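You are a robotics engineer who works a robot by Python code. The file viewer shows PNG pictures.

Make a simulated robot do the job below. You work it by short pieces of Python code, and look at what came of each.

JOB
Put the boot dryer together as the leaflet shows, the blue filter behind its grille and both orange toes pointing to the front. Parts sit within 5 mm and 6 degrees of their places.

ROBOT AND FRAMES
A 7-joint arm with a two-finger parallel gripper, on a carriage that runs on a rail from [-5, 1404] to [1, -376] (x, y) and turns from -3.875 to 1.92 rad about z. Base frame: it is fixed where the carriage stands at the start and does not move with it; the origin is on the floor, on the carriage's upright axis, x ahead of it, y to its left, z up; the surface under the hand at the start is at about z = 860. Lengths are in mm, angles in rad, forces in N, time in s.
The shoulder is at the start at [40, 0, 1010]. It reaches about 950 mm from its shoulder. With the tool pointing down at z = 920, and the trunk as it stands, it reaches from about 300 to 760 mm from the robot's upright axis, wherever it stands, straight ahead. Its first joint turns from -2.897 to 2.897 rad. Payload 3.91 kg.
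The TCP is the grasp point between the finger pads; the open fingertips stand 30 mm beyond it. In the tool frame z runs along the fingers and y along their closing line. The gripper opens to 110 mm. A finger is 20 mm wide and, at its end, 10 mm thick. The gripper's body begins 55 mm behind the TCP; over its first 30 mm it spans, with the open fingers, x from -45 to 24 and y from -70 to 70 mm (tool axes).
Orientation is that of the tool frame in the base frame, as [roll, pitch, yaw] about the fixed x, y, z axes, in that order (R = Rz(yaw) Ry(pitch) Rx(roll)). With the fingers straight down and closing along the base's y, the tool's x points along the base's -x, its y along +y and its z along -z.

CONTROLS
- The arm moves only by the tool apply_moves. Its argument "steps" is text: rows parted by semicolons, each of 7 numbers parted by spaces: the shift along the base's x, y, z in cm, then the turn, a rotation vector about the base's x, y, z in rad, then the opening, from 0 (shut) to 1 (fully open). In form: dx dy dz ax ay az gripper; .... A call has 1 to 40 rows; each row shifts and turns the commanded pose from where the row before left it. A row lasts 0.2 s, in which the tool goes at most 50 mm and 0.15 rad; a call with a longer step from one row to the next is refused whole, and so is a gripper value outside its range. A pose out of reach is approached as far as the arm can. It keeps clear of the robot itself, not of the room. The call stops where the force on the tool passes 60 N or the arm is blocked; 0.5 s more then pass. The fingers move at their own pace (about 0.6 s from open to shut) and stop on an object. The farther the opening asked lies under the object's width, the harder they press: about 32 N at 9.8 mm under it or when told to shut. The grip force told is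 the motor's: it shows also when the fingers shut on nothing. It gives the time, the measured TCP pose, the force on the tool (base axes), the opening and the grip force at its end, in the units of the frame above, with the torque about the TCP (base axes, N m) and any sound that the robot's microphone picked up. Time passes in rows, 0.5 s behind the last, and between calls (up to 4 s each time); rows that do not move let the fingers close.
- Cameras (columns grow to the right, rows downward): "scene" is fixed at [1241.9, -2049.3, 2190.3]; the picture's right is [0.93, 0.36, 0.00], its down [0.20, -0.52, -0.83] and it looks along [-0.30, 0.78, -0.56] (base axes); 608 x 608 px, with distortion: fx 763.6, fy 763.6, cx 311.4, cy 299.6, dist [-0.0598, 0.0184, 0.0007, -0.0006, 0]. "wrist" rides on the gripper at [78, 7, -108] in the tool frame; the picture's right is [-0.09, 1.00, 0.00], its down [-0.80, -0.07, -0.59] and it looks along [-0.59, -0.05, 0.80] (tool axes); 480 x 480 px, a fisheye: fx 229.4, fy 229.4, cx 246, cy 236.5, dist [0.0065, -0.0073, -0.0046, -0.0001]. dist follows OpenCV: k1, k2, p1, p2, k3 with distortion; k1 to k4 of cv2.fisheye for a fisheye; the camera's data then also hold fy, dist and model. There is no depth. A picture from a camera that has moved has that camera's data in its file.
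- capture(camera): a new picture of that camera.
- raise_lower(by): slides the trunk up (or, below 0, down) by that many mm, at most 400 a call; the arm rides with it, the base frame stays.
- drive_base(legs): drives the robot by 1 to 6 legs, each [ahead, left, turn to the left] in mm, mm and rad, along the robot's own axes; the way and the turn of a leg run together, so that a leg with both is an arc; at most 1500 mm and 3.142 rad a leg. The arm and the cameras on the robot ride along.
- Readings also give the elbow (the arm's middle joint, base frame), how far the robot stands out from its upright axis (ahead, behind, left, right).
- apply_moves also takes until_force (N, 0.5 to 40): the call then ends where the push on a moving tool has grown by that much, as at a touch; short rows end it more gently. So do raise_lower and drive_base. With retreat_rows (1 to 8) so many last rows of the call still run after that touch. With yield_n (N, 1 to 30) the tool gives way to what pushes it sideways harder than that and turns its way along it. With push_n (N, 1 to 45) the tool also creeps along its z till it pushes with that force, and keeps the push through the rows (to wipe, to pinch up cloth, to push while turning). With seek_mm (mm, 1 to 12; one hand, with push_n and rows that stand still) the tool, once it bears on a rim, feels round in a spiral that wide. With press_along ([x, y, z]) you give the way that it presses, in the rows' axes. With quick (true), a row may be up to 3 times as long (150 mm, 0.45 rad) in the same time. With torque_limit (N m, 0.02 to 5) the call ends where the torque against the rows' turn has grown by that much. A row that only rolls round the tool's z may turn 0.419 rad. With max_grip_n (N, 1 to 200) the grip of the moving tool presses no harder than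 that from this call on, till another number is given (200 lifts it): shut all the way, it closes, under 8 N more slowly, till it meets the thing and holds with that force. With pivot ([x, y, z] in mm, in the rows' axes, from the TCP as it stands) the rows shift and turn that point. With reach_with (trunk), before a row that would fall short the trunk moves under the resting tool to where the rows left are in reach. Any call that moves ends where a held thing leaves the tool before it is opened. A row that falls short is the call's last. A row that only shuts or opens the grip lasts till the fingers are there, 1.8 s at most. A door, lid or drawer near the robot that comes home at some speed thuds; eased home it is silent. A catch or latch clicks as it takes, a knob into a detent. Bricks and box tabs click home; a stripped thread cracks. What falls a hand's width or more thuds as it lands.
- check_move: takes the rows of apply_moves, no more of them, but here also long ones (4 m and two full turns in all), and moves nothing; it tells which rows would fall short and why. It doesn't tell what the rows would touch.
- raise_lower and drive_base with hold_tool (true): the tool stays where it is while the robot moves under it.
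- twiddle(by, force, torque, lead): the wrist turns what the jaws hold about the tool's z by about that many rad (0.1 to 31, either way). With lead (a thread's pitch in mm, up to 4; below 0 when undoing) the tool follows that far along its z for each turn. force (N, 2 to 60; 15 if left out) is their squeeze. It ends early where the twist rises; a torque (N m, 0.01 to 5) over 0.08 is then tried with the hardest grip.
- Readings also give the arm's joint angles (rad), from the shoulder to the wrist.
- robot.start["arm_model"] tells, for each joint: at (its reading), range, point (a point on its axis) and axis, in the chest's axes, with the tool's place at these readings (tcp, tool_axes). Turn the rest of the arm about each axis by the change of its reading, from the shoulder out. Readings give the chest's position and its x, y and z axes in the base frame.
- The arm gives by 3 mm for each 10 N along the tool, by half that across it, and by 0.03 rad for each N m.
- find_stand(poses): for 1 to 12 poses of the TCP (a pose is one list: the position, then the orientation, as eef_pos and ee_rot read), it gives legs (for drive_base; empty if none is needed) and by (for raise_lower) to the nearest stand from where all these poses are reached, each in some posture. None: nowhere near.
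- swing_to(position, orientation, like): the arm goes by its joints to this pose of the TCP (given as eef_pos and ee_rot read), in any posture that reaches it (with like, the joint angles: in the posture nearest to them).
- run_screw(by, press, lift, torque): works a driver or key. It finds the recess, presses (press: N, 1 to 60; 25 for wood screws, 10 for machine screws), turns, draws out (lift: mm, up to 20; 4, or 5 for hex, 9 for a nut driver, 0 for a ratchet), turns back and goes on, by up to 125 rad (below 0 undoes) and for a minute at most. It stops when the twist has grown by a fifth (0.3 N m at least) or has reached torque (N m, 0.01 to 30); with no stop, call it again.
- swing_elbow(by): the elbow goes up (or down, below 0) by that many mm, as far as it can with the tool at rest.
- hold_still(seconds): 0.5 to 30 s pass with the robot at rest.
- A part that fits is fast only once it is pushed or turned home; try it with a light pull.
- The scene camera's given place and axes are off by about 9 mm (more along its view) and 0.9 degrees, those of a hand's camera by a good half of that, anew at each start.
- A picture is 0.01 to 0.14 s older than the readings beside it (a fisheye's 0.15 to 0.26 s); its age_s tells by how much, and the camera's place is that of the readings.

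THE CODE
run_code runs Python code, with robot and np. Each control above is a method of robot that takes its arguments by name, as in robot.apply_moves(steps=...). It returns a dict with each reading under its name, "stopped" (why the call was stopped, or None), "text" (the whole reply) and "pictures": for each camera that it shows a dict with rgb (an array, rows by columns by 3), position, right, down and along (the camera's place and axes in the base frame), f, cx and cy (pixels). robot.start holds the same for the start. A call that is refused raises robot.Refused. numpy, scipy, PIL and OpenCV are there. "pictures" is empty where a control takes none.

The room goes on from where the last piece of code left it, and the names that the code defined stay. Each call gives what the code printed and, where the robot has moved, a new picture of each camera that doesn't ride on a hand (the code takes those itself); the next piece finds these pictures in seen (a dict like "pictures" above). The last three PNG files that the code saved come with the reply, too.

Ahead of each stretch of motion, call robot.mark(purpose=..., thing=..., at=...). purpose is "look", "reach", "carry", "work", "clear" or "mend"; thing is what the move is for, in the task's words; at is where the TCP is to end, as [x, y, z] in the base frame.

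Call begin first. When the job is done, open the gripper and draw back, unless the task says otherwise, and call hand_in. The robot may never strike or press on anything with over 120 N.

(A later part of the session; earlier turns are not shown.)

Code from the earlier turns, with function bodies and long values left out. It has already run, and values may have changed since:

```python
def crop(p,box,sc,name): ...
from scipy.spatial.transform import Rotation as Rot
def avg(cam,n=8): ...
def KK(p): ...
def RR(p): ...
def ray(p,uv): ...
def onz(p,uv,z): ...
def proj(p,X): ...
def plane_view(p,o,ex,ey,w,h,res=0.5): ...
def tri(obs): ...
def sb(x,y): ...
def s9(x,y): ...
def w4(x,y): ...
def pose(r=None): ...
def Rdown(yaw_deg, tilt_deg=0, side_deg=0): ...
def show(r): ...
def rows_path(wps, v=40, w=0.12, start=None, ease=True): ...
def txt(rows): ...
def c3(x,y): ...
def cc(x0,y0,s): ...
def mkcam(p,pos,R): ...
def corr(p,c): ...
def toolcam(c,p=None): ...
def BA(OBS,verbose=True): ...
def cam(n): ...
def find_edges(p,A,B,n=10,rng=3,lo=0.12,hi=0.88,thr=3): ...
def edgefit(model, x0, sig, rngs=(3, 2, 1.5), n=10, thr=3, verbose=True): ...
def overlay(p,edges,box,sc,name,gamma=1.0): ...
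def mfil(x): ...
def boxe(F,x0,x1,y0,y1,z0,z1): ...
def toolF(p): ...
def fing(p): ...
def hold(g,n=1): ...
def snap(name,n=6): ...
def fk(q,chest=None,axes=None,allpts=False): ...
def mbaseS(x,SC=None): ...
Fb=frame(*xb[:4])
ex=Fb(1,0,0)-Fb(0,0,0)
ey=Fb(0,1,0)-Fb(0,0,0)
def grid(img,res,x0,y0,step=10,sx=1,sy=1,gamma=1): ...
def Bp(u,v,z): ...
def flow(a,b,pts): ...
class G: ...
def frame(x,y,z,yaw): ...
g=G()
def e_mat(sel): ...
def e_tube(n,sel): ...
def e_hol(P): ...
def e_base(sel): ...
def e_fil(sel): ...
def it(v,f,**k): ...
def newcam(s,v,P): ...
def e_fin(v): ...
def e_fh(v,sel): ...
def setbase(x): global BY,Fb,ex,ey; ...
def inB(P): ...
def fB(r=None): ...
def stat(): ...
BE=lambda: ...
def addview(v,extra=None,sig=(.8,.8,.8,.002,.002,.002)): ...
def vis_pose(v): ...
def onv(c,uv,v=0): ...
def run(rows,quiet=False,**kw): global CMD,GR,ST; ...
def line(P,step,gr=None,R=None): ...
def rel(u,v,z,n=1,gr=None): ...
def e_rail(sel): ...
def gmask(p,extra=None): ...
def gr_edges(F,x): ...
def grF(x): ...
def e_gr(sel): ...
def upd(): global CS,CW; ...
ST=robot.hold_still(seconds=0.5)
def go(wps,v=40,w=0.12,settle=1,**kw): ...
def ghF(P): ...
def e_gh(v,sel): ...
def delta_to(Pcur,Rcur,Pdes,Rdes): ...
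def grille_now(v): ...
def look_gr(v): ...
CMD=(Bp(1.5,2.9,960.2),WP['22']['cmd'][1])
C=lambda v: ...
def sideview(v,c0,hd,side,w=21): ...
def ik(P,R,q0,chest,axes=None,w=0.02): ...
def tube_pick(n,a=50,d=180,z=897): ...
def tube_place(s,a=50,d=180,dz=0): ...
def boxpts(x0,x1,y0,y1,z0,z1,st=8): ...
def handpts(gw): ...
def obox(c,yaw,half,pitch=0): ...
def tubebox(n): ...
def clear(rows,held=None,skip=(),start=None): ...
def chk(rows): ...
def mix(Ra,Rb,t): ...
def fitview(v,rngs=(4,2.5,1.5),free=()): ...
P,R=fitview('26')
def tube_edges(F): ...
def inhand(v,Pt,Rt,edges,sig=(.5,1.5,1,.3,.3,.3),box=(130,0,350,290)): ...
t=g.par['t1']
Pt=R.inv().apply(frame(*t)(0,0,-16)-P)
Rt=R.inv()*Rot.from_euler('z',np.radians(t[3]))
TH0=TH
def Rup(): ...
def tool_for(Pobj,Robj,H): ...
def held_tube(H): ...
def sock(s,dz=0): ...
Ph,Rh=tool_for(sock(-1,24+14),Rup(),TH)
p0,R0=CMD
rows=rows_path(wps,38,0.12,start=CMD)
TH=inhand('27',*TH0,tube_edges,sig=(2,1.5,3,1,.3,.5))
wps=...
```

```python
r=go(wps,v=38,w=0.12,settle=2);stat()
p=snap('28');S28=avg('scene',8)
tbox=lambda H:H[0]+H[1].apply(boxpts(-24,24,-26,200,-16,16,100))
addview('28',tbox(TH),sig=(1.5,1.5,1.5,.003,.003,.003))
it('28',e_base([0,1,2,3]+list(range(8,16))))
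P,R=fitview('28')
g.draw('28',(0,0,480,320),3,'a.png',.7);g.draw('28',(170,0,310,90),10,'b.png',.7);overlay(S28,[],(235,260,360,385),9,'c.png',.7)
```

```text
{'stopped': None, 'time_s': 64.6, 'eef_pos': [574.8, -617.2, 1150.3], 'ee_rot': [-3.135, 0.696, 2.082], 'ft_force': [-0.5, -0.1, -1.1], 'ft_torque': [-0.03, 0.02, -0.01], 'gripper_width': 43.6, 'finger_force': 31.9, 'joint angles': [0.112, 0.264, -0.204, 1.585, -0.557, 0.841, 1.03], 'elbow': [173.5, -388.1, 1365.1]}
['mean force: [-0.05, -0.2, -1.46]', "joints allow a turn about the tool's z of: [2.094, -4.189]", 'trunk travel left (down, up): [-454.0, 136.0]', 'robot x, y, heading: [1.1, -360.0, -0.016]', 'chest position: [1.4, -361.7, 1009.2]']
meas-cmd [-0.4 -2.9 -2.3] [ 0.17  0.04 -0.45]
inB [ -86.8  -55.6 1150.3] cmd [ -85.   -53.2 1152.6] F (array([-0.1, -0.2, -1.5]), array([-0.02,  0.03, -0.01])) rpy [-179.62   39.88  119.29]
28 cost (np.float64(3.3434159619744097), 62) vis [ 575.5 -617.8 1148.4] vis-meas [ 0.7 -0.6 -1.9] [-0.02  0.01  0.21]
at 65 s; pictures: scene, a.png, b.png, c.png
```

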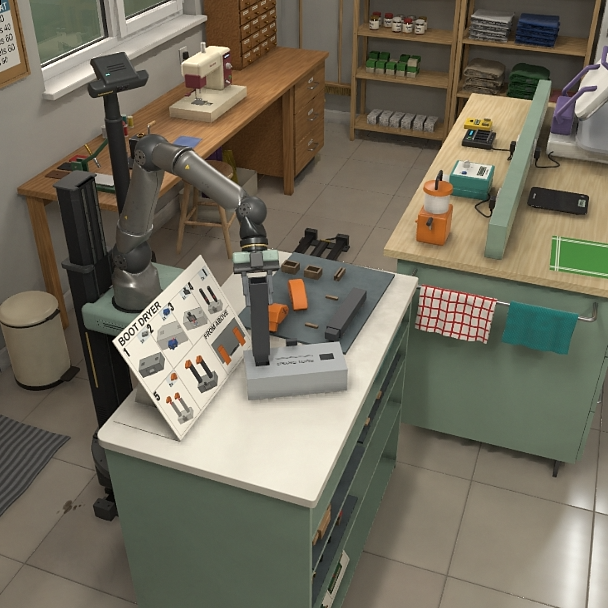

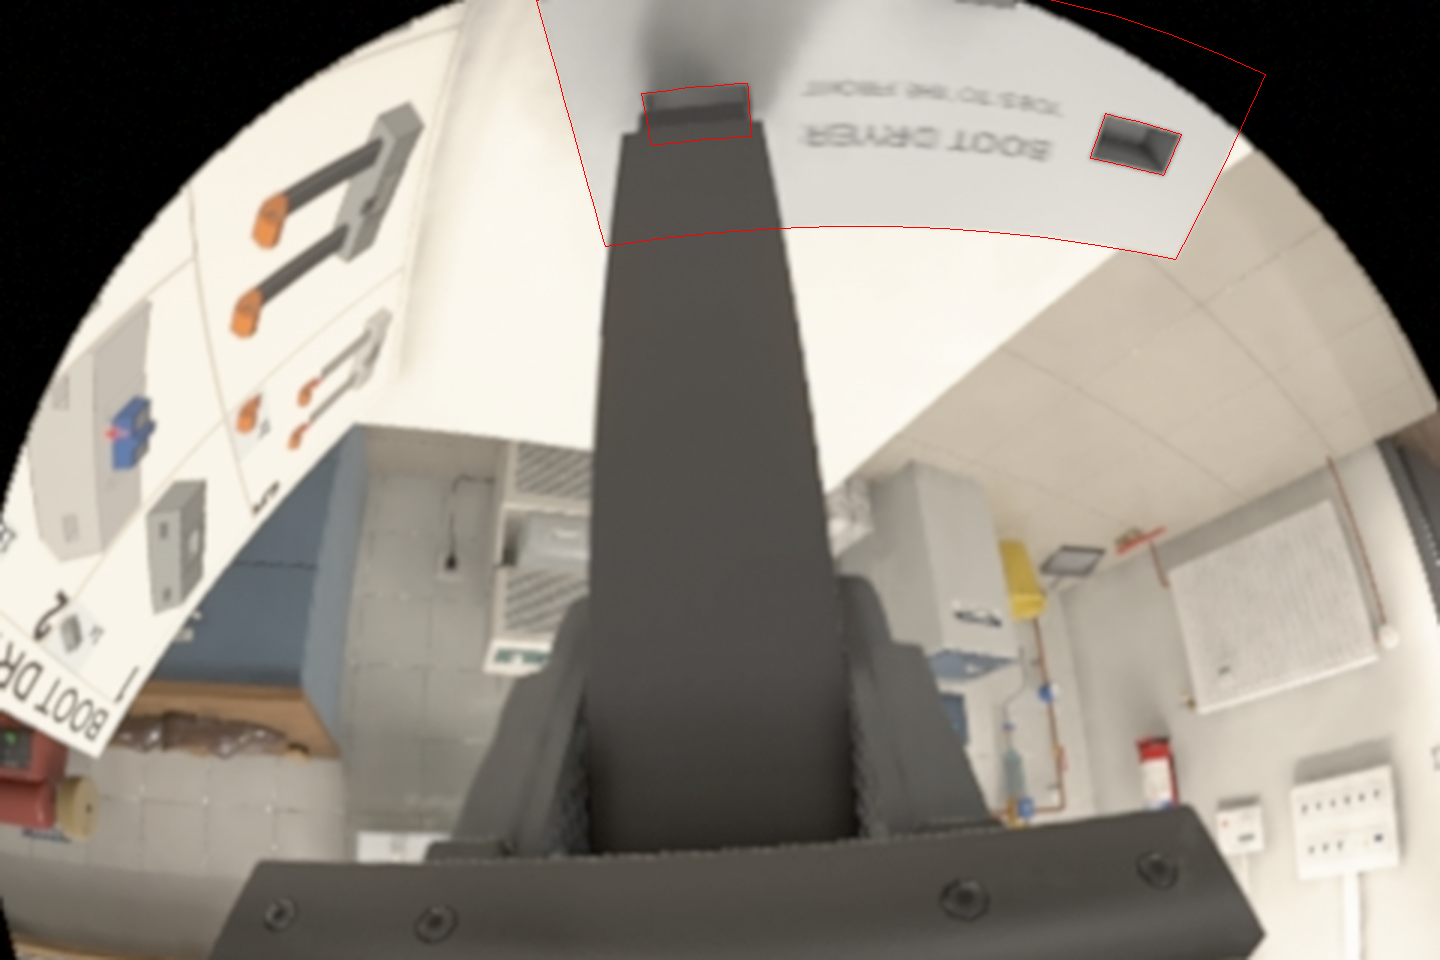

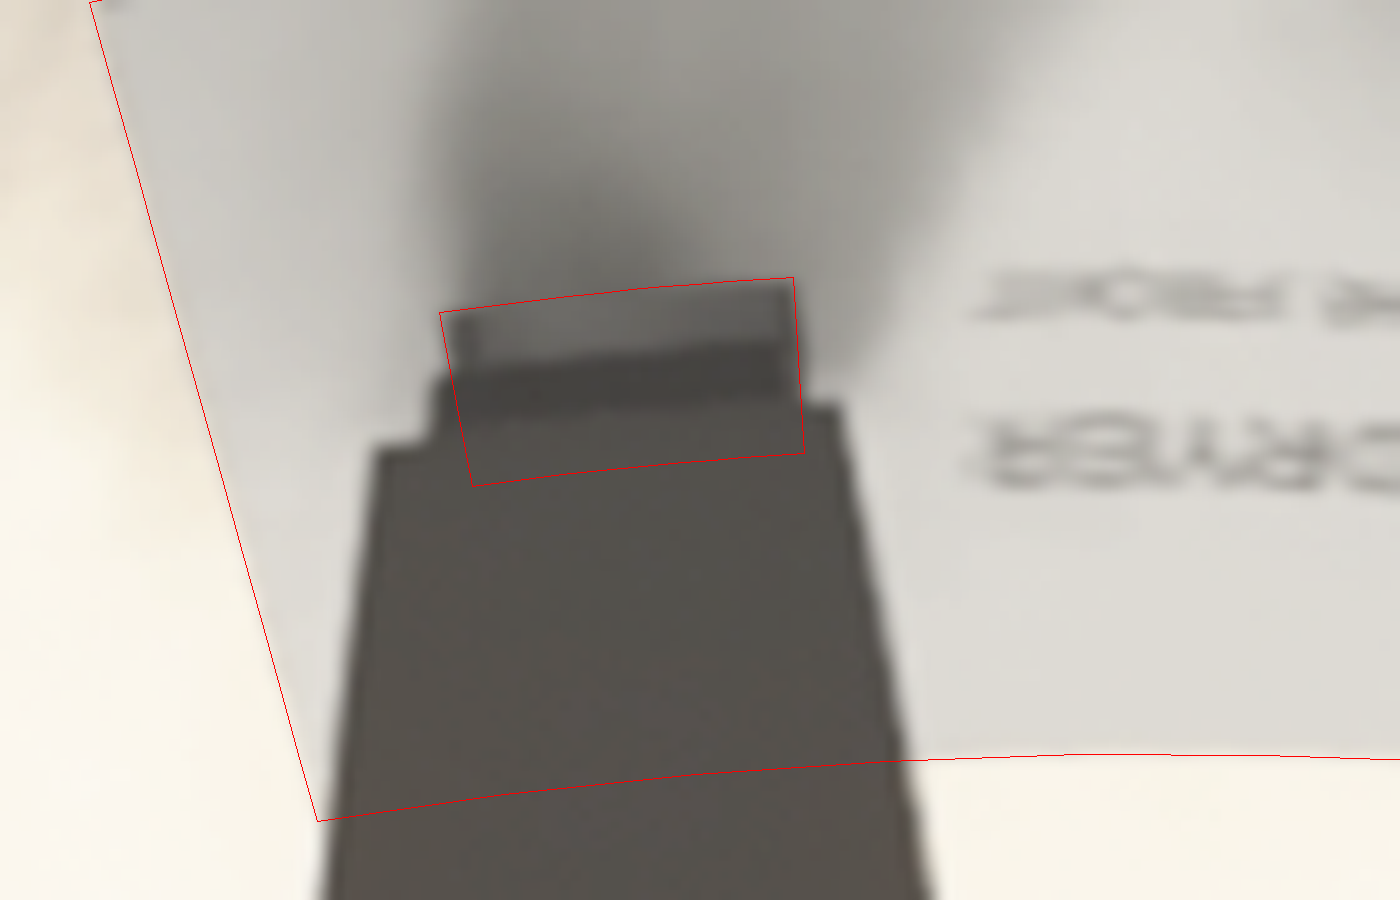

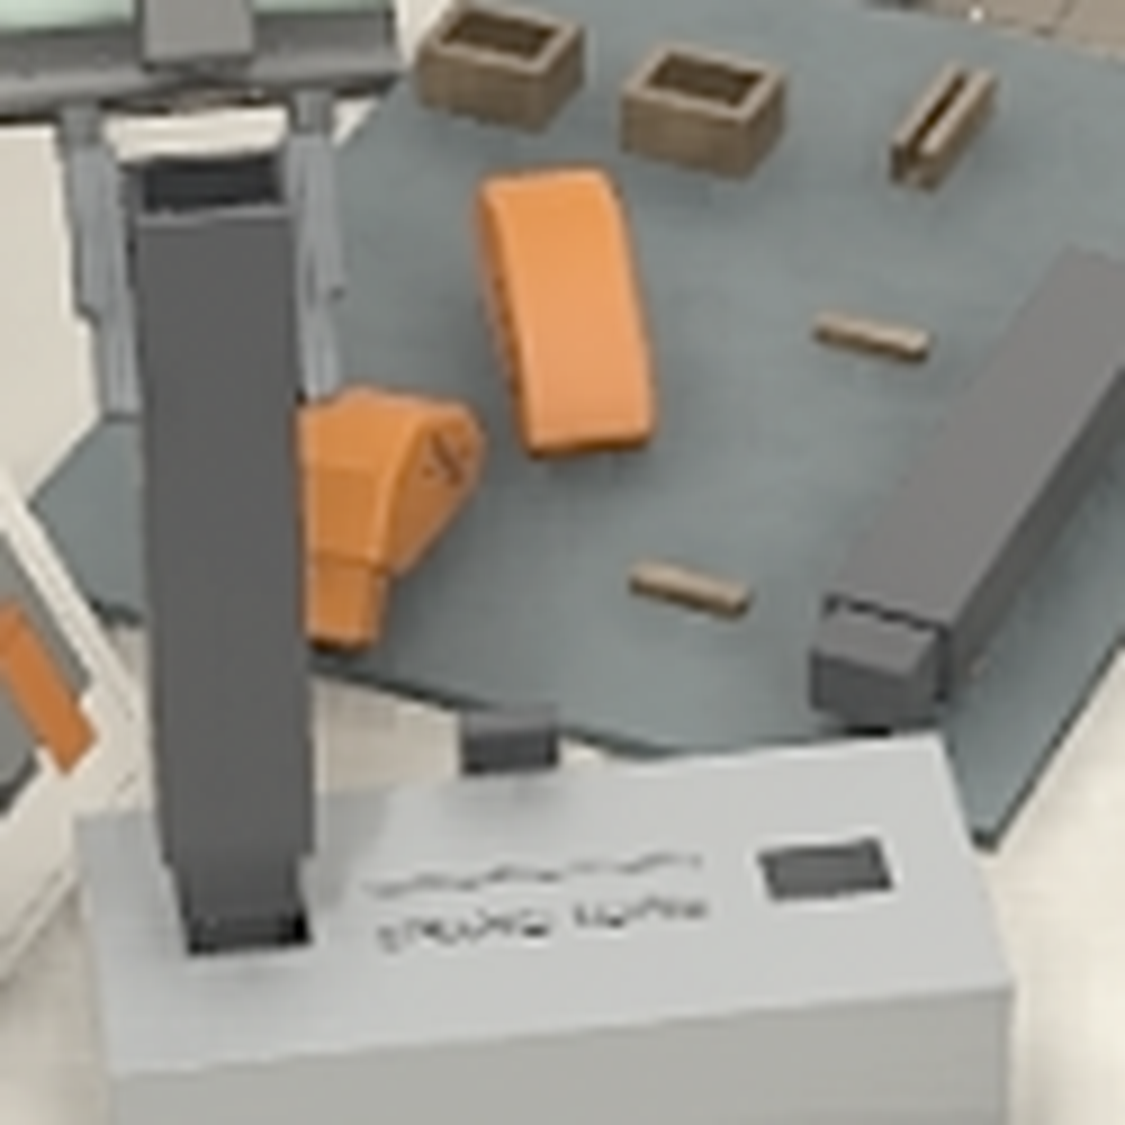

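```python
TD=np.array([43.8,32,35,23,24.]);TDs=np.array([.4,1,.6,.8,1.5])
def tube_world(v,S,H,show_=True,ins=False,box=(235,260,360,385)):
    global TD
    P,R=vis_pose(v);P0=P+R.apply(H[0]);R0=R*H[1];cw=g.cam(v,g.par);cs=corr(S,g.par['cs'])
    def pr(x): return P0+R0.apply(x[:3]),R0*Rot.from_rotvec(np.radians(x[3:6]))
    def m(x):
        a,b=pr(x);M=b.as_matrix();F=lambda *q:a+M@np.array(q);w,d,sw,sd=x[6:10]/2;L=x[10]
        E=[(cw,F(-w,0,d),F(-w,110,d)),(cw,F(w,0,d),F(w,110,d)),(cw,F(-w,0,d),F(w,0,d))]
        if not ins: E+=[(cw,F(-sw,-L,sd),F(sw,-L,sd)),(cw,F(-sw,-L,sd),F(-sw,-9,sd)),(cw,F(sw,-L,sd),F(sw,-9,sd))]
        E+=[(cs,F(w,0,-d),F(w,150,-d)),(cs,F(-w,220,d),F(w,220,d))]
        if not ins: E+=[(cs,F(-sw,-L,-sd),F(sw,-L,-sd))]
        return E
    x=edgefit(m,np.r_[np.zeros(6),TD],np.r_[2,1.2,1.2,.3,.3,.3,TDs],thr=1.5,rngs=(2,1.5,1));a,b=pr(x)
    print('shoulder',inB(a),'tip',inB(a+b.apply([0,-x[10],0])),'top',inB(a+b.apply([0,220,0])),'rot err',np.degrees((b*Rup().inv()).as_rotvec()).round(2))
    if show_:
        overlay(cw,[e for e in m(x) if e[0] is cw],(170,0,310,90),10,'a.png',.7);overlay(cs,[e for e in m(x) if e[0] is cs]+e_base(range(8,16))(g.par),box,9,'b.png',.7)
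    return a,b,x[6:]
a,b,dims=tube_world('28',S28,TH0);print(inB(sock(-1)))
```

```text
x [-0.73  2.2   1.38  0.01 -0.12 -0.6  43.04 31.69 36.61 22.93 23.26]
sd [0.09 0.44 0.24 0.24 0.28 0.08 0.17 0.69 0.21 0.74 0.67]
res [(10, -0.22), (10, -0.01), (10, -0.0), (10, -0.02), (10, 0.16), (10, 0.08), (9, 0.33), (10, -0.05), (10, -0.04)]
shoulder [-85.7 -60.9 969.3] tip [-85.5 -60.9 946. ] top [ -88.2  -61.5 1189.3] rot err [ 0.44 -0.48 -0.37]
[-85.1 -59.6 933.2]
at 65 s; pictures: a.png, b.png
```

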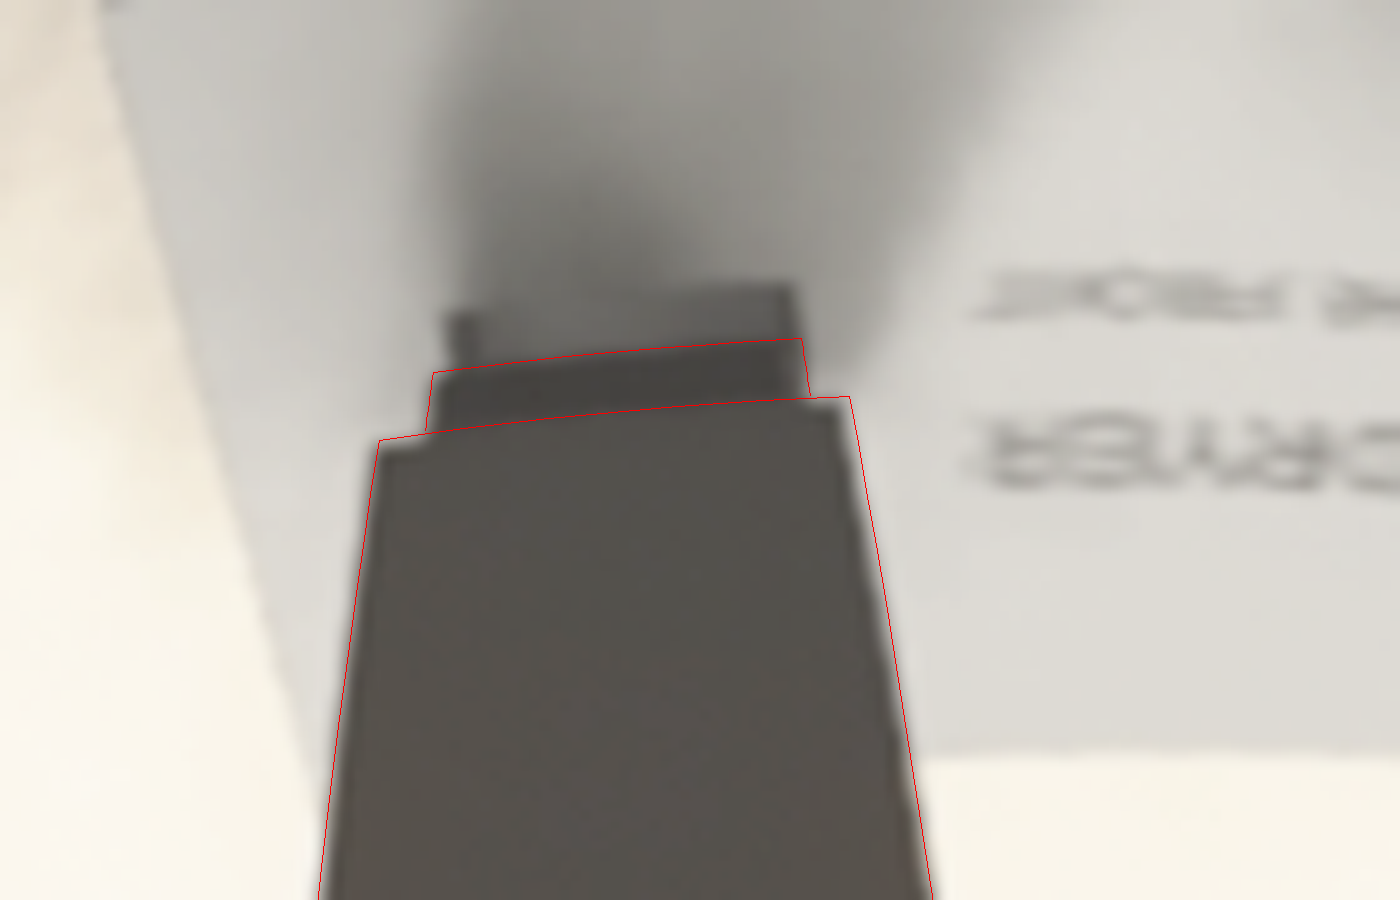

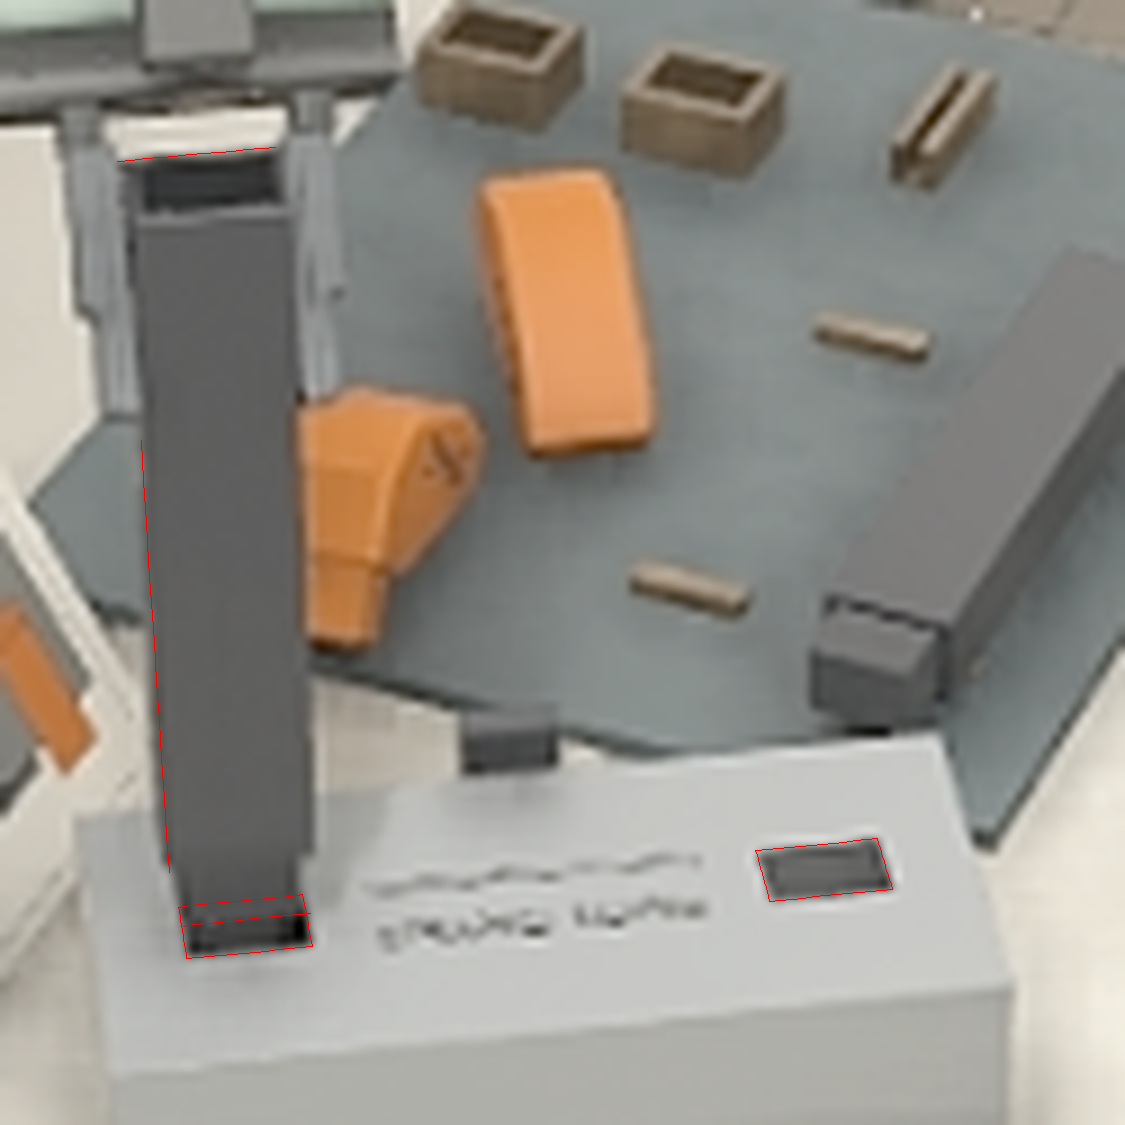

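```python
TD=np.array([43.6,32,35,23,23.6]);TDs=np.array([.3,.3,.1,.2,.5])
def tube_world(v,S,H,show_=True,ins=False,box=(235,260,360,385)):
    P,R=vis_pose(v);P0=P+R.apply(H[0]);R0=R*H[1];cw=g.cam(v,g.par);cs=corr(S,g.par['cs'])
    def pr(x): return P0+R0.apply(x[:3]),R0*Rot.from_rotvec(np.radians(x[3:6]))
    def m(x):
        a,b=pr(x);M=b.as_matrix();F=lambda *q:a+M@np.array(q);w,d,sw,sd=x[6:10]/2;L=x[10]
        E=[(cw,F(-w,0,d),F(-w,70,d)),(cw,F(w,0,d),F(w,70,d)),(cw,F(-w,70,d),F(-w,150,d)),(cw,F(w,70,d),F(w,150,d)),(cw,F(-w,0,d),F(w,0,d))]
        if not ins: E+=[(cw,F(-sw,-L,sd),F(sw,-L,sd))]
        E+=[(cs,F(w,0,d),F(w,130,d)),(cs,F(-w,0,-d),F(-w,60,-d)),(cs,F(-w,220,d),F(w,220,d))]
        if not ins: E+=[(cs,F(-sw,-L,-sd),F(sw,-L,-sd))]
        return E
    x=edgefit(m,np.r_[np.zeros(6),TD],np.r_[2,1.2,1.2,.3,.3,.3,TDs],thr=1.5,rngs=(2,1.5,1));a,b=pr(x)
    print('shoulder',inB(a),'tip',inB(a+b.apply([0,-x[10],0])),'top',inB(a+b.apply([0,220,0])),'rot err',np.degrees((b*Rup().inv()).as_rotvec()).round(2))
    if show_:
        overlay(cw,[],(170,0,310,90),10,'a.png',.7);overlay(cs,[e for e in m(x) if e[0] is cs]+e_base(range(8,16))(g.par),box,9,'b.png',.7)
    return a,b,(R.inv().apply(a-P),R.inv()*b)
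a,b,TH=tube_world('28',S28,TH0)
t=delta_to(a,b,sock(-1,23.6+3.5),Rup())
r=go([(*t,0)],v=4,settle=2,until_force=3);stat()
def look_tube(v,ins=False):
    global SL
    p=snap(v);SL=avg('scene',8);addview(v,tbox(TH),sig=(1.5,1.5,1.5,.003,.003,.003));it(v,e_base(BSEL))
    P,R=fitview(v);b=R*TH[1];a=P+R.apply(TH[0]);print('by hand pose: shoulder',inB(a),'tip',inB(a+b.apply([0,-23.6,0])),'top',inB(a+b.apply([0,220,0])))
    return tube_world(v,SL,TH,ins=ins)
BSEL=[0,1,2,3,12,13,14,15]
a,b,_=look_tube('29',ins=True)
```

```text
x [-0.03  2.16  1.31  0.07  0.08  0.04 42.92 31.92 35.   22.99 23.29]
sd [0.11 0.31 0.16 0.17 0.26 0.06 0.12 0.28 0.1  0.19 0.34]
res [(10, -0.07), (10, 0.15), (10, 0.01), (10, -0.05), (10, -0.01), (10, -0.02), (10, 0.07), (10, 0.01), (10, -0.0), (10, -0.1)]
shoulder [-86.4 -61.  969.2] tip [-86.4 -61.  945.9] top [ -86.4  -61.3 1189.2] rot err [ 0.08  0.05 -0.16]
{'stopped': None, 'time_s': 66.2, 'eef_pos': [576.8, -614.4, 1141.6], 'ee_rot': [-3.133, 0.697, 2.086], 'ft_force': [0.2, -0.6, -1.3], 'ft_torque': [0.01, -0.02, -0.03], 'gripper_width': 43.6, 'finger_force': 31.7, 'joint angles': [0.101, 0.267, -0.206, 1.602, -0.569, 0.827, 1.052], 'elbow': [174.3, -383.7, 1366.3]}
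['mean force: [-0.28, 0.21, -0.7]', "joints allow a turn about the tool's z of: [3.142, -4.189]", 'trunk travel left (down, up): [-454.0, 136.0]', 'robot x, y, heading: [1.1, -360.0, -0.016]', 'chest position: [1.3, -361.7, 1009.2]']
meas-cmd [ 1.3 -2.2 -2.1] [ 0.16  0.13 -0.46]
inB [ -83.7  -54.1 1141.6] cmd [ -83.7  -51.6 1143.7] F (array([-0.1,  0.3, -0.7]), array([-0.  , -0.02, -0.03])) rpy [-179.51   39.94  119.52]
29 cost (np.float64(2.89806817957007), 58) vis [ 575.7 -614.4 1140.1] vis-meas [-1.1  0.  -1.5] [0.06 0.05 0.02]
by hand pose: shoulder [-84.8 -58.  961. ] tip [-84.9 -58.  937.4] top [ -84.5  -58.5 1181. ]
x [-0.1  -0.46 -0.44  0.15  0.14 -0.05 43.01 32.03 35.   23.   23.6 ]
sd [0.12 0.43 0.31 0.22 0.28 0.06 0.12 0.3  0.1  0.2  0.5 ]
res [(10, -0.11), (10, 0.06), (10, -0.02), (10, -0.05), (10, -0.01), (10, -0.24), (10, -0.22), (10, -0.02)]
shoulder [-84.7 -58.5 960.5] tip [-84.8 -58.5 936.9] top [ -84.6  -58.4 1180.5] rot err [-0.04  0.02 -0.05]
at 66 s; pictures: scene, a.png, b.png
```

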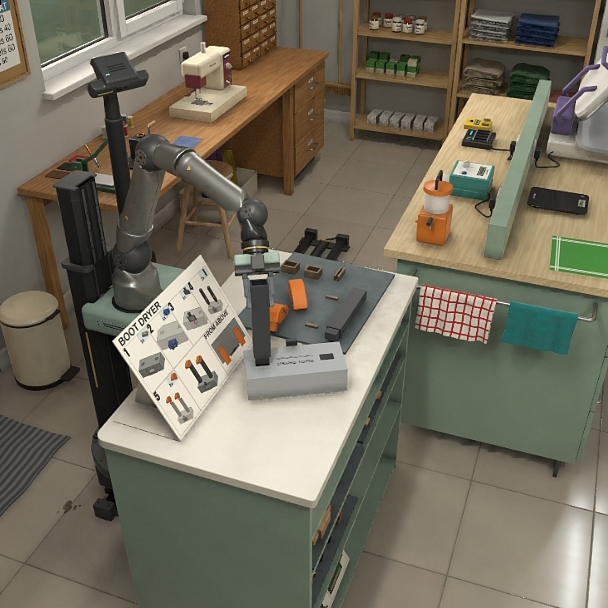

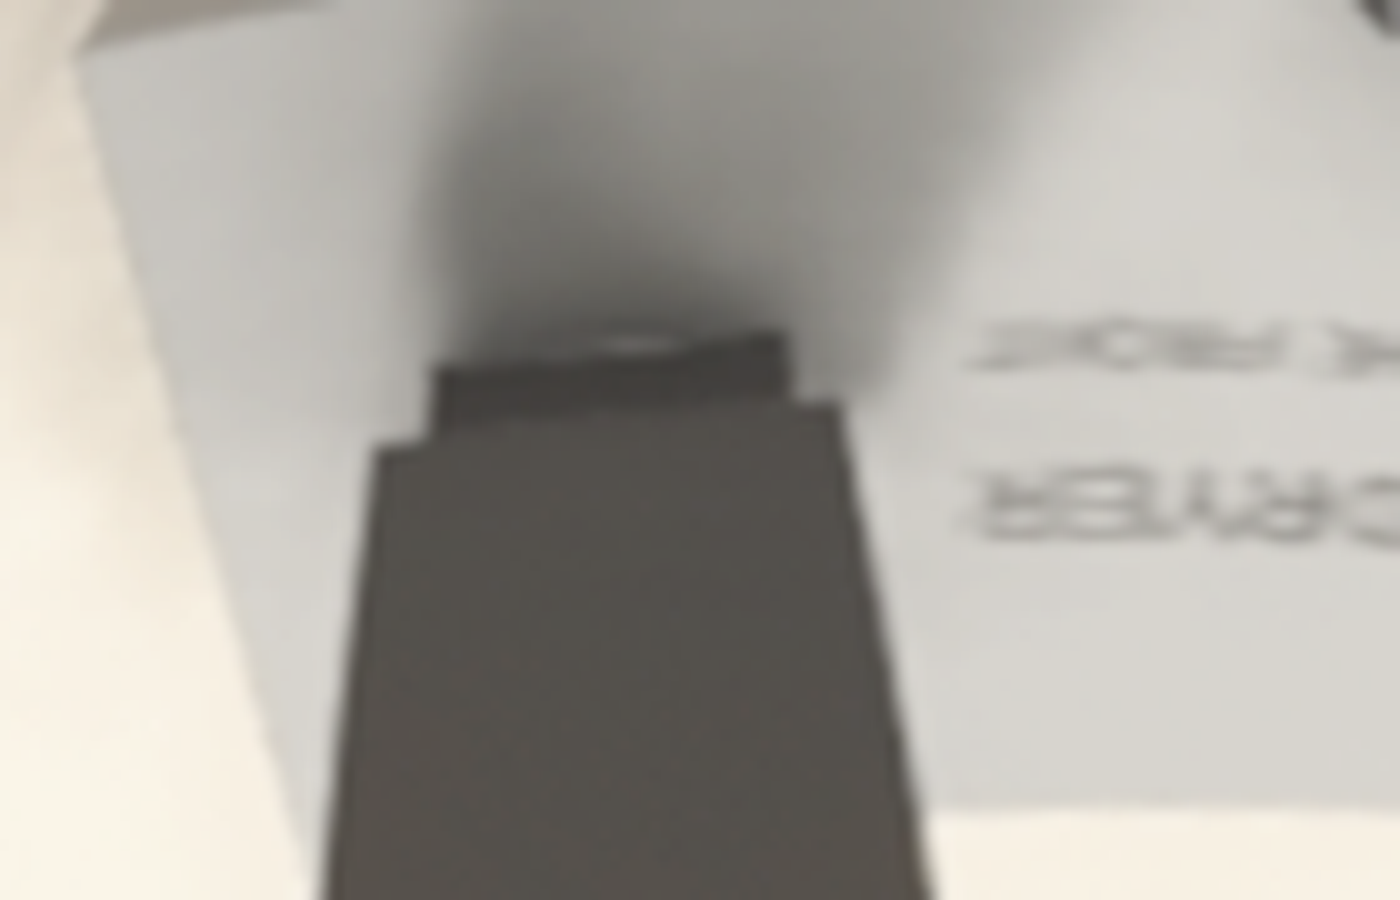

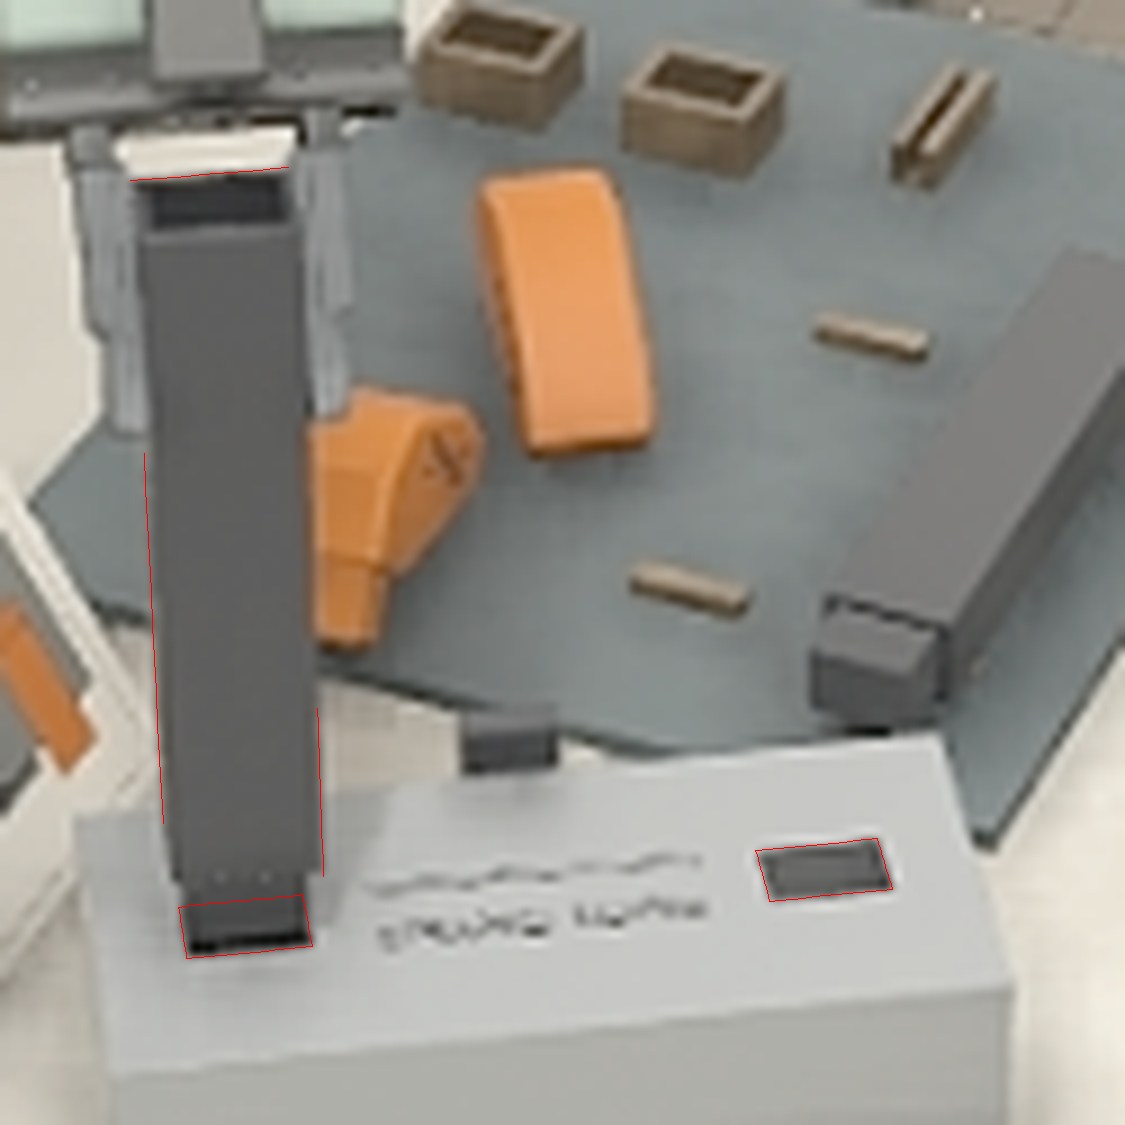

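```python
r=run(rel(-0.3,-1.3,-1.5,1)+rel(0,0,-6,3)+rel(0,0,-6,2),until_force=4);stat()
```

```text
{'stopped': None, 'time_s': 67.9, 'eef_pos': [576.6, -615.2, 1126.7], 'ee_rot': [-3.132, 0.703, 2.088], 'ft_force': [-1.3, -0.1, -0.8], 'ft_torque': [-0.19, 0.18, 0.03], 'gripper_width': 43.6, 'finger_force': 30.9, 'joint angles': [0.093, 0.276, -0.215, 1.632, -0.592, 0.792, 1.086], 'elbow': [179.8, -384.8, 1365.2]}
["joints allow a turn about the tool's z of: [3.142, -4.189]", 'trunk travel left (down, up): [-454.0, 136.0]', 'robot x, y, heading: [1.1, -360.0, -0.016]', 'chest position: [1.3, -361.7, 1009.1]']
meas-cmd [ 0.7 -1.7 -3.5] [-0.16 -0.   -0.38]
inB [ -84.2  -54.7 1126.7] cmd [ -84.   -52.9 1130.2] F (array([-1.2,  0.5, -0.8]), array([-0.08,  0.25,  0.03])) rpy [-179.45   40.28  119.63]
at 68 s; pictures: scene
```

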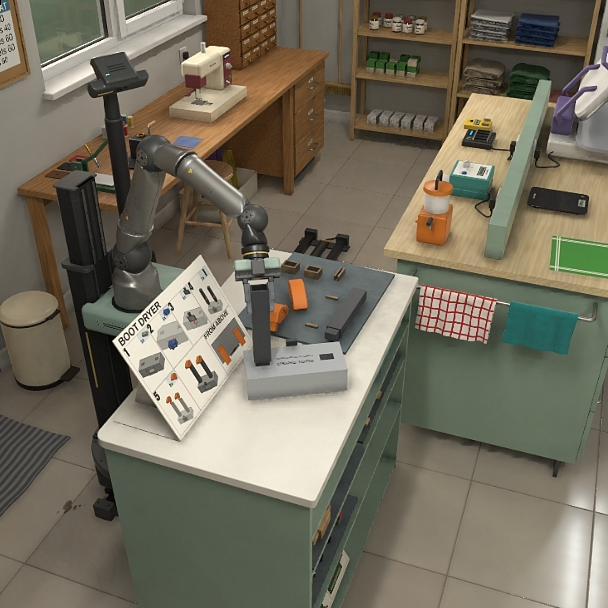

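```python
robot.mark(purpose='work',thing='first tube',at=tool_for(sock(-1),Rup(),TH)[0].tolist())
r=run(rel(-0.6,0,-4,1)+rel(0,0,-18,6),until_force=18);stat()
a,b,_=look_tube('30',ins=True)
```

```text
{'stopped': "stopped in row 7: the force on the tool changed by as much as was asked; the commanded pose now lies on the row's line, as far along as the tool got", 'time_s': 70.2, 'eef_pos': [574.8, -614.7, 1114.7], 'ee_rot': [-3.137, 0.707, 2.086], 'ft_force': [0.1, 0.4, 0.2], 'ft_torque': [-0.05, 0.05, 0.0], 'gripper_width': 43.6, 'finger_force': 31.8, 'joint angles': [0.086, 0.279, -0.223, 1.665, -0.613, 0.756, 1.115], 'elbow': [176.7, -385.0, 1361.8]}
["joints allow a turn about the tool's z of: [3.142, -4.189]", 'trunk travel left (down, up): [-455.0, 135.0]', 'robot x, y, heading: [1.1, -360.0, -0.016]', 'chest position: [1.4, -361.7, 1009.0]', "stopped in row 7: the force on the tool changed by as much as was asked; the commanded pose now lies on the row's line, as far along as the tool got"]
meas-cmd [-0.6 -0.9  0.5] [-0.25 -0.31 -0.31]
inB [ -85.6  -53.4 1114.7] cmd [ -84.6  -52.9 1114.2] F (array([0.3, 0.3, 0.2]), array([-0.02,  0.07,  0.  ])) rpy [-179.74   40.51  119.52]
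30 cost (np.float64(1.4576257061827727), 58) vis [ 575.8 -613.8 1113.5] vis-meas [ 1.   0.9 -1.2] [-0.12  0.11  0.02]
by hand pose: shoulder [-84.4 -59.8 934.4] tip [-84.4 -60.  910.8] top [ -84.2  -57.6 1154.4]
x [ 0.16 -0.74 -0.66  0.04 -0.07  0.02 43.14 31.98 35.   23.   23.6 ]
sd [0.11 0.44 0.31 0.21 0.27 0.06 0.12 0.3  0.1  0.2  0.5 ]
res [(10, -0.04), (10, 0.1), (10, -0.01), (10, -0.04), (10, -0.02), (10, -0.01), (10, 0.02), (10, 0.03)]
shoulder [-84.5 -60.5 933.7] tip [-84.6 -60.7 910.1] top [ -84.3  -58.1 1153.7] rot err [-0.57 -0.24 -0.12]
at 70 s; pictures: scene, a.png, b.png
```

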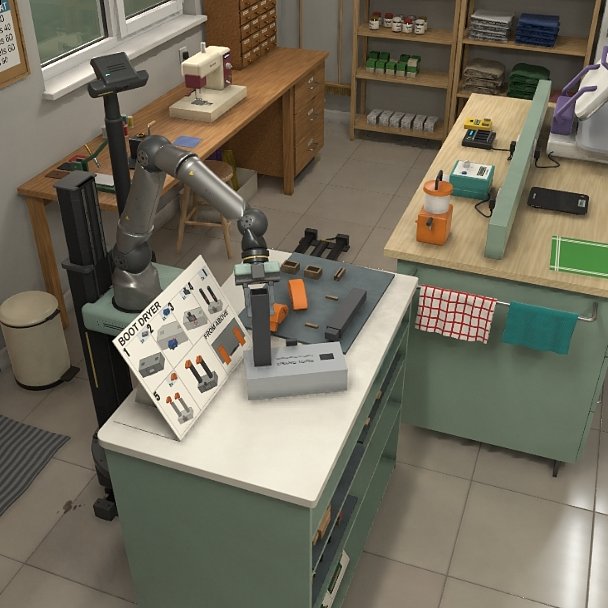

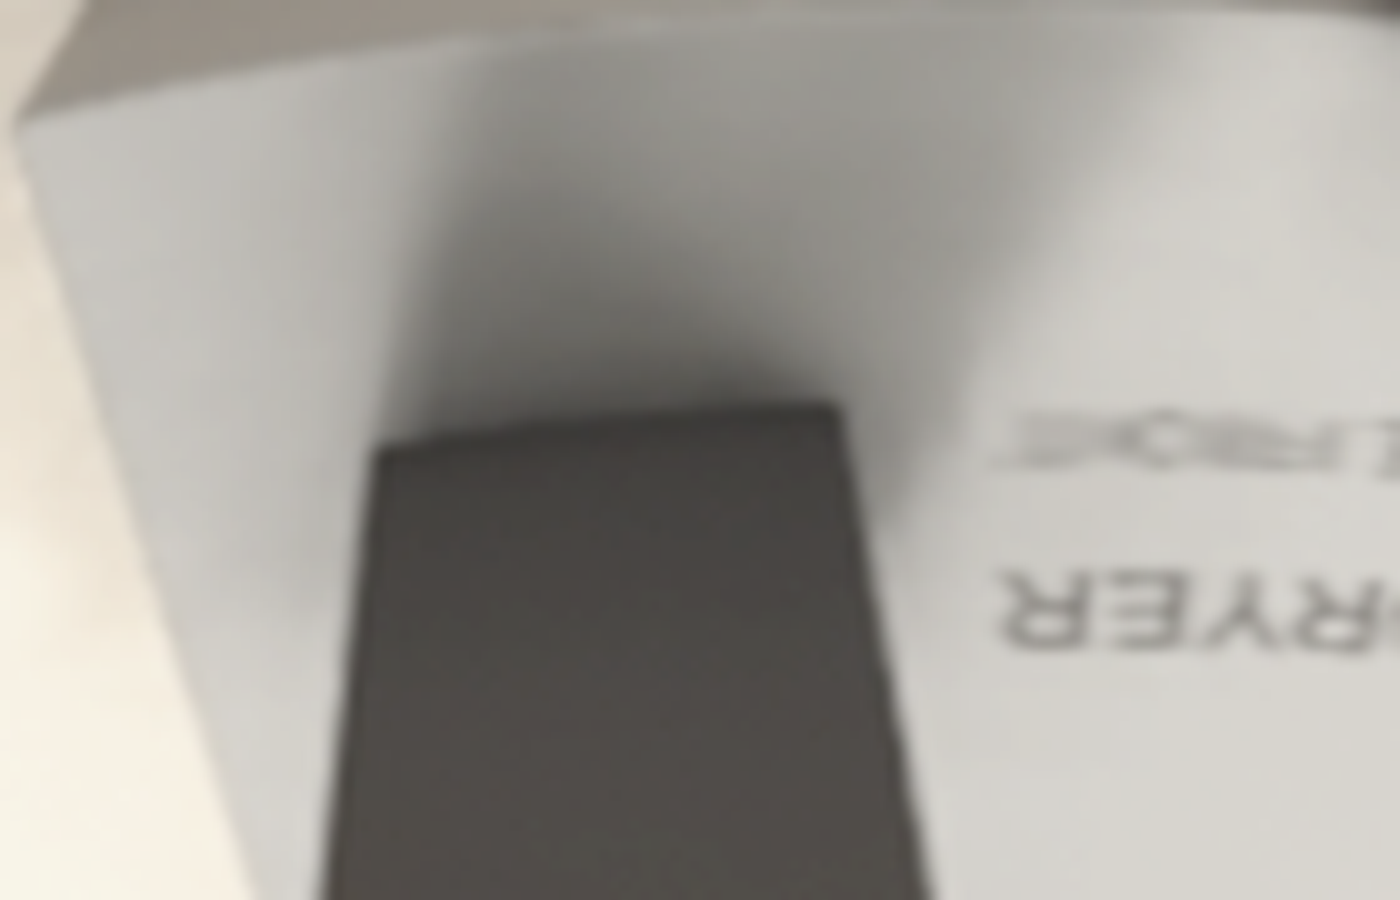

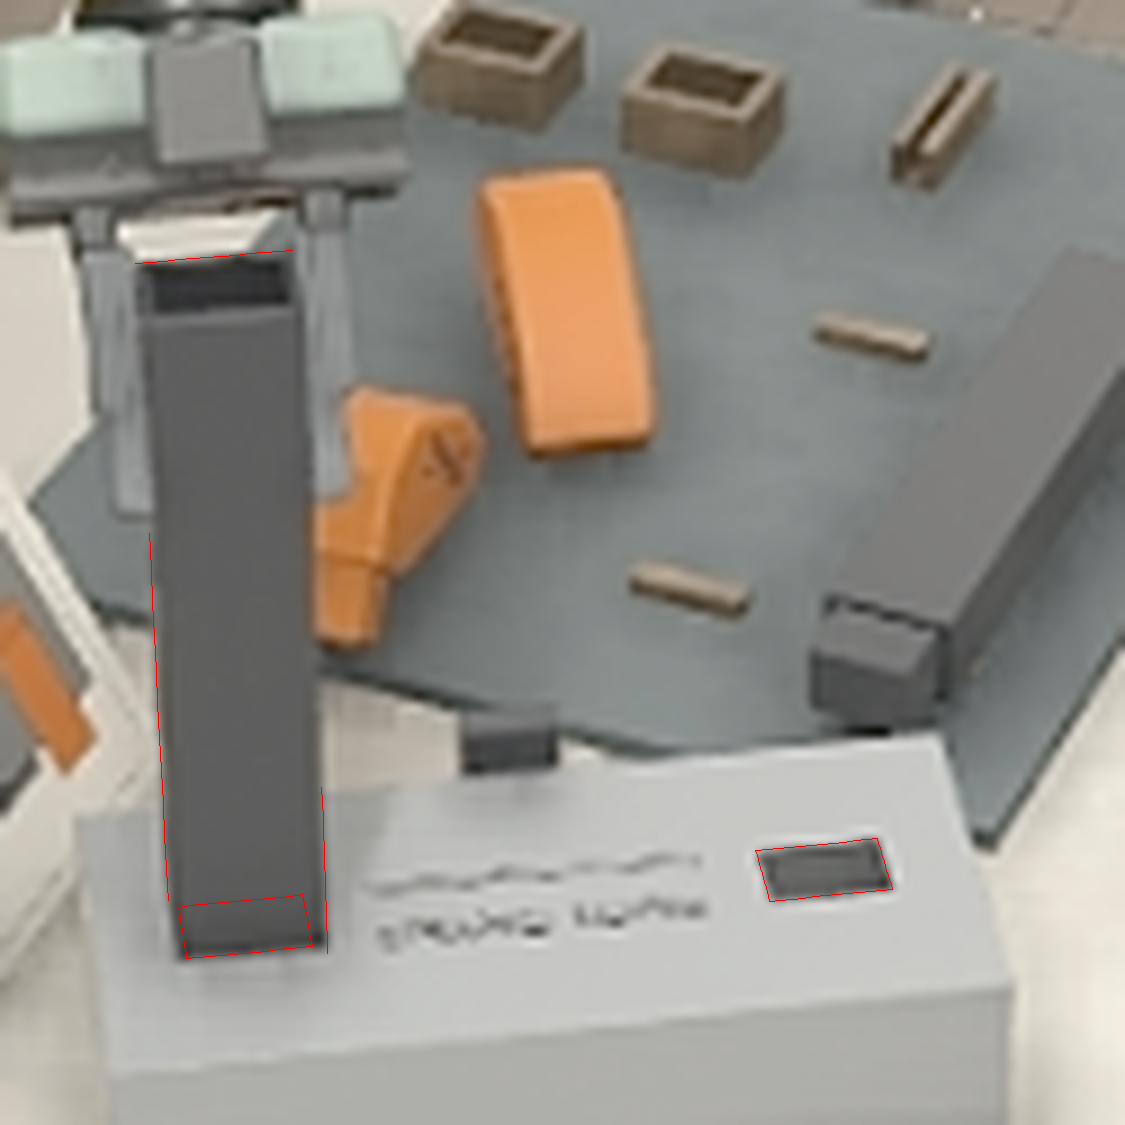

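```python
r=run(rel(0,0,3,2)+hold(0,3),until_force=6);stat()
```

```text
{'stopped': None, 'time_s': 71.3, 'eef_pos': [575.4, -615.9, 1117.7], 'ee_rot': [3.14, 0.7, 2.082], 'ft_force': [0.9, -0.3, -1.7], 'ft_torque': [-0.03, -0.08, -0.01], 'gripper_width': 43.6, 'finger_force': 32.2, 'joint angles': [0.094, 0.278, -0.22, 1.656, -0.595, 0.763, 1.096], 'elbow': [178.7, -385.5, 1365.2]}
['mean force: [0.72, -0.28, -1.08]', "joints allow a turn about the tool's z of: [3.142, -4.189]", 'trunk travel left (down, up): [-455.0, 135.0]', 'robot x, y, heading: [1.1, -360.0, -0.016]', 'chest position: [1.4, -361.7, 1009.2]']
meas-cmd [ 0.  -2.1  0.5] [ 0.23 -0.34 -0.32]
inB [ -85.6  -54.7 1117.7] cmd [ -84.6  -52.9 1117.2] F (array([ 0.5, -0.6, -1.1]), array([-0.07, -0.06, -0.01])) rpy [179.91  40.11 119.29]
at 71 s; pictures: scene
```

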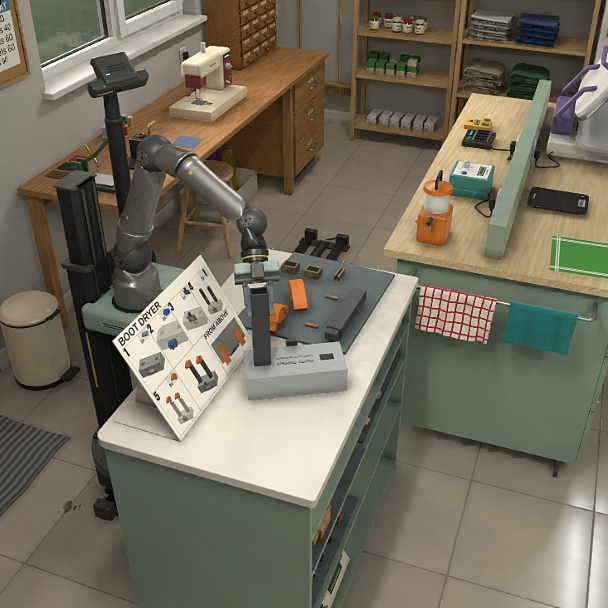

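```python
c0=CMD
r=run(hold(0,10),push_n=36,press_along=[0,0,-1]);stat()
a,b,_=look_tube('31',ins=True)
```

```text
{'stopped': None, 'time_s': 73.5, 'eef_pos': [573.9, -613.8, 1114.0], 'ee_rot': [3.138, 0.716, 2.081], 'ft_force': [0.9, -2.2, 34.8], 'ft_torque': [-0.07, 0.27, -0.09], 'gripper_width': 43.6, 'finger_force': 31.9, 'joint angles': [0.082, 0.281, -0.229, 1.672, -0.618, 0.744, 1.126], 'elbow': [179.2, -384.1, 1365.5]}
['mean force: [0.76, -1.02, 27.11]', "joints allow a turn about the tool's z of: [3.142, -4.363]", 'trunk travel left (down, up): [-455.0, 135.0]', 'robot x, y, heading: [1.1, -360.0, -0.016]', 'chest position: [-0.5, -360.8, 1010.0]']
meas-cmd [-1.5 -0.  -3.2] [-0.53 -0.87 -0.29]
inB [ -85.9  -52.2 1114. ] cmd [ -85.9  -52.2 1114. ] F (array([ 0.2, -1.3, 27.1]), array([ 0.07,  0.27, -0.09])) rpy [179.79  41.02 119.23]
31 cost (np.float64(1.204481600536679), 58) vis [ 574.7 -613.7 1113. ] vis-meas [ 0.8  0.1 -1. ] [0.1  0.08 0.01]
by hand pose: shoulder [-83.7 -60.2 933.9] tip [-83.6 -60.6 910.3] top [ -85.4  -56.7 1153.9]
x [ 1.17 -0.16 -0.15 -0.15  0.05  0.32 43.09 32.01 35.   23.   23.6 ]
sd [0.11 0.44 0.31 0.22 0.26 0.06 0.12 0.3  0.1  0.2  0.5 ]
res [(10, -0.06), (10, 0.01), (10, -0.01), (10, 0.02), (10, -0.03), (10, -0.02), (10, -0.1), (10, 0.01)]
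shoulder [-84.9 -60.4 933.7] tip [-84.9 -60.7 910.1] top [ -85.4  -57.4 1153.7] rot err [-0.61 -0.48  0.01]
at 74 s; pictures: scene, a.png, b.png
```

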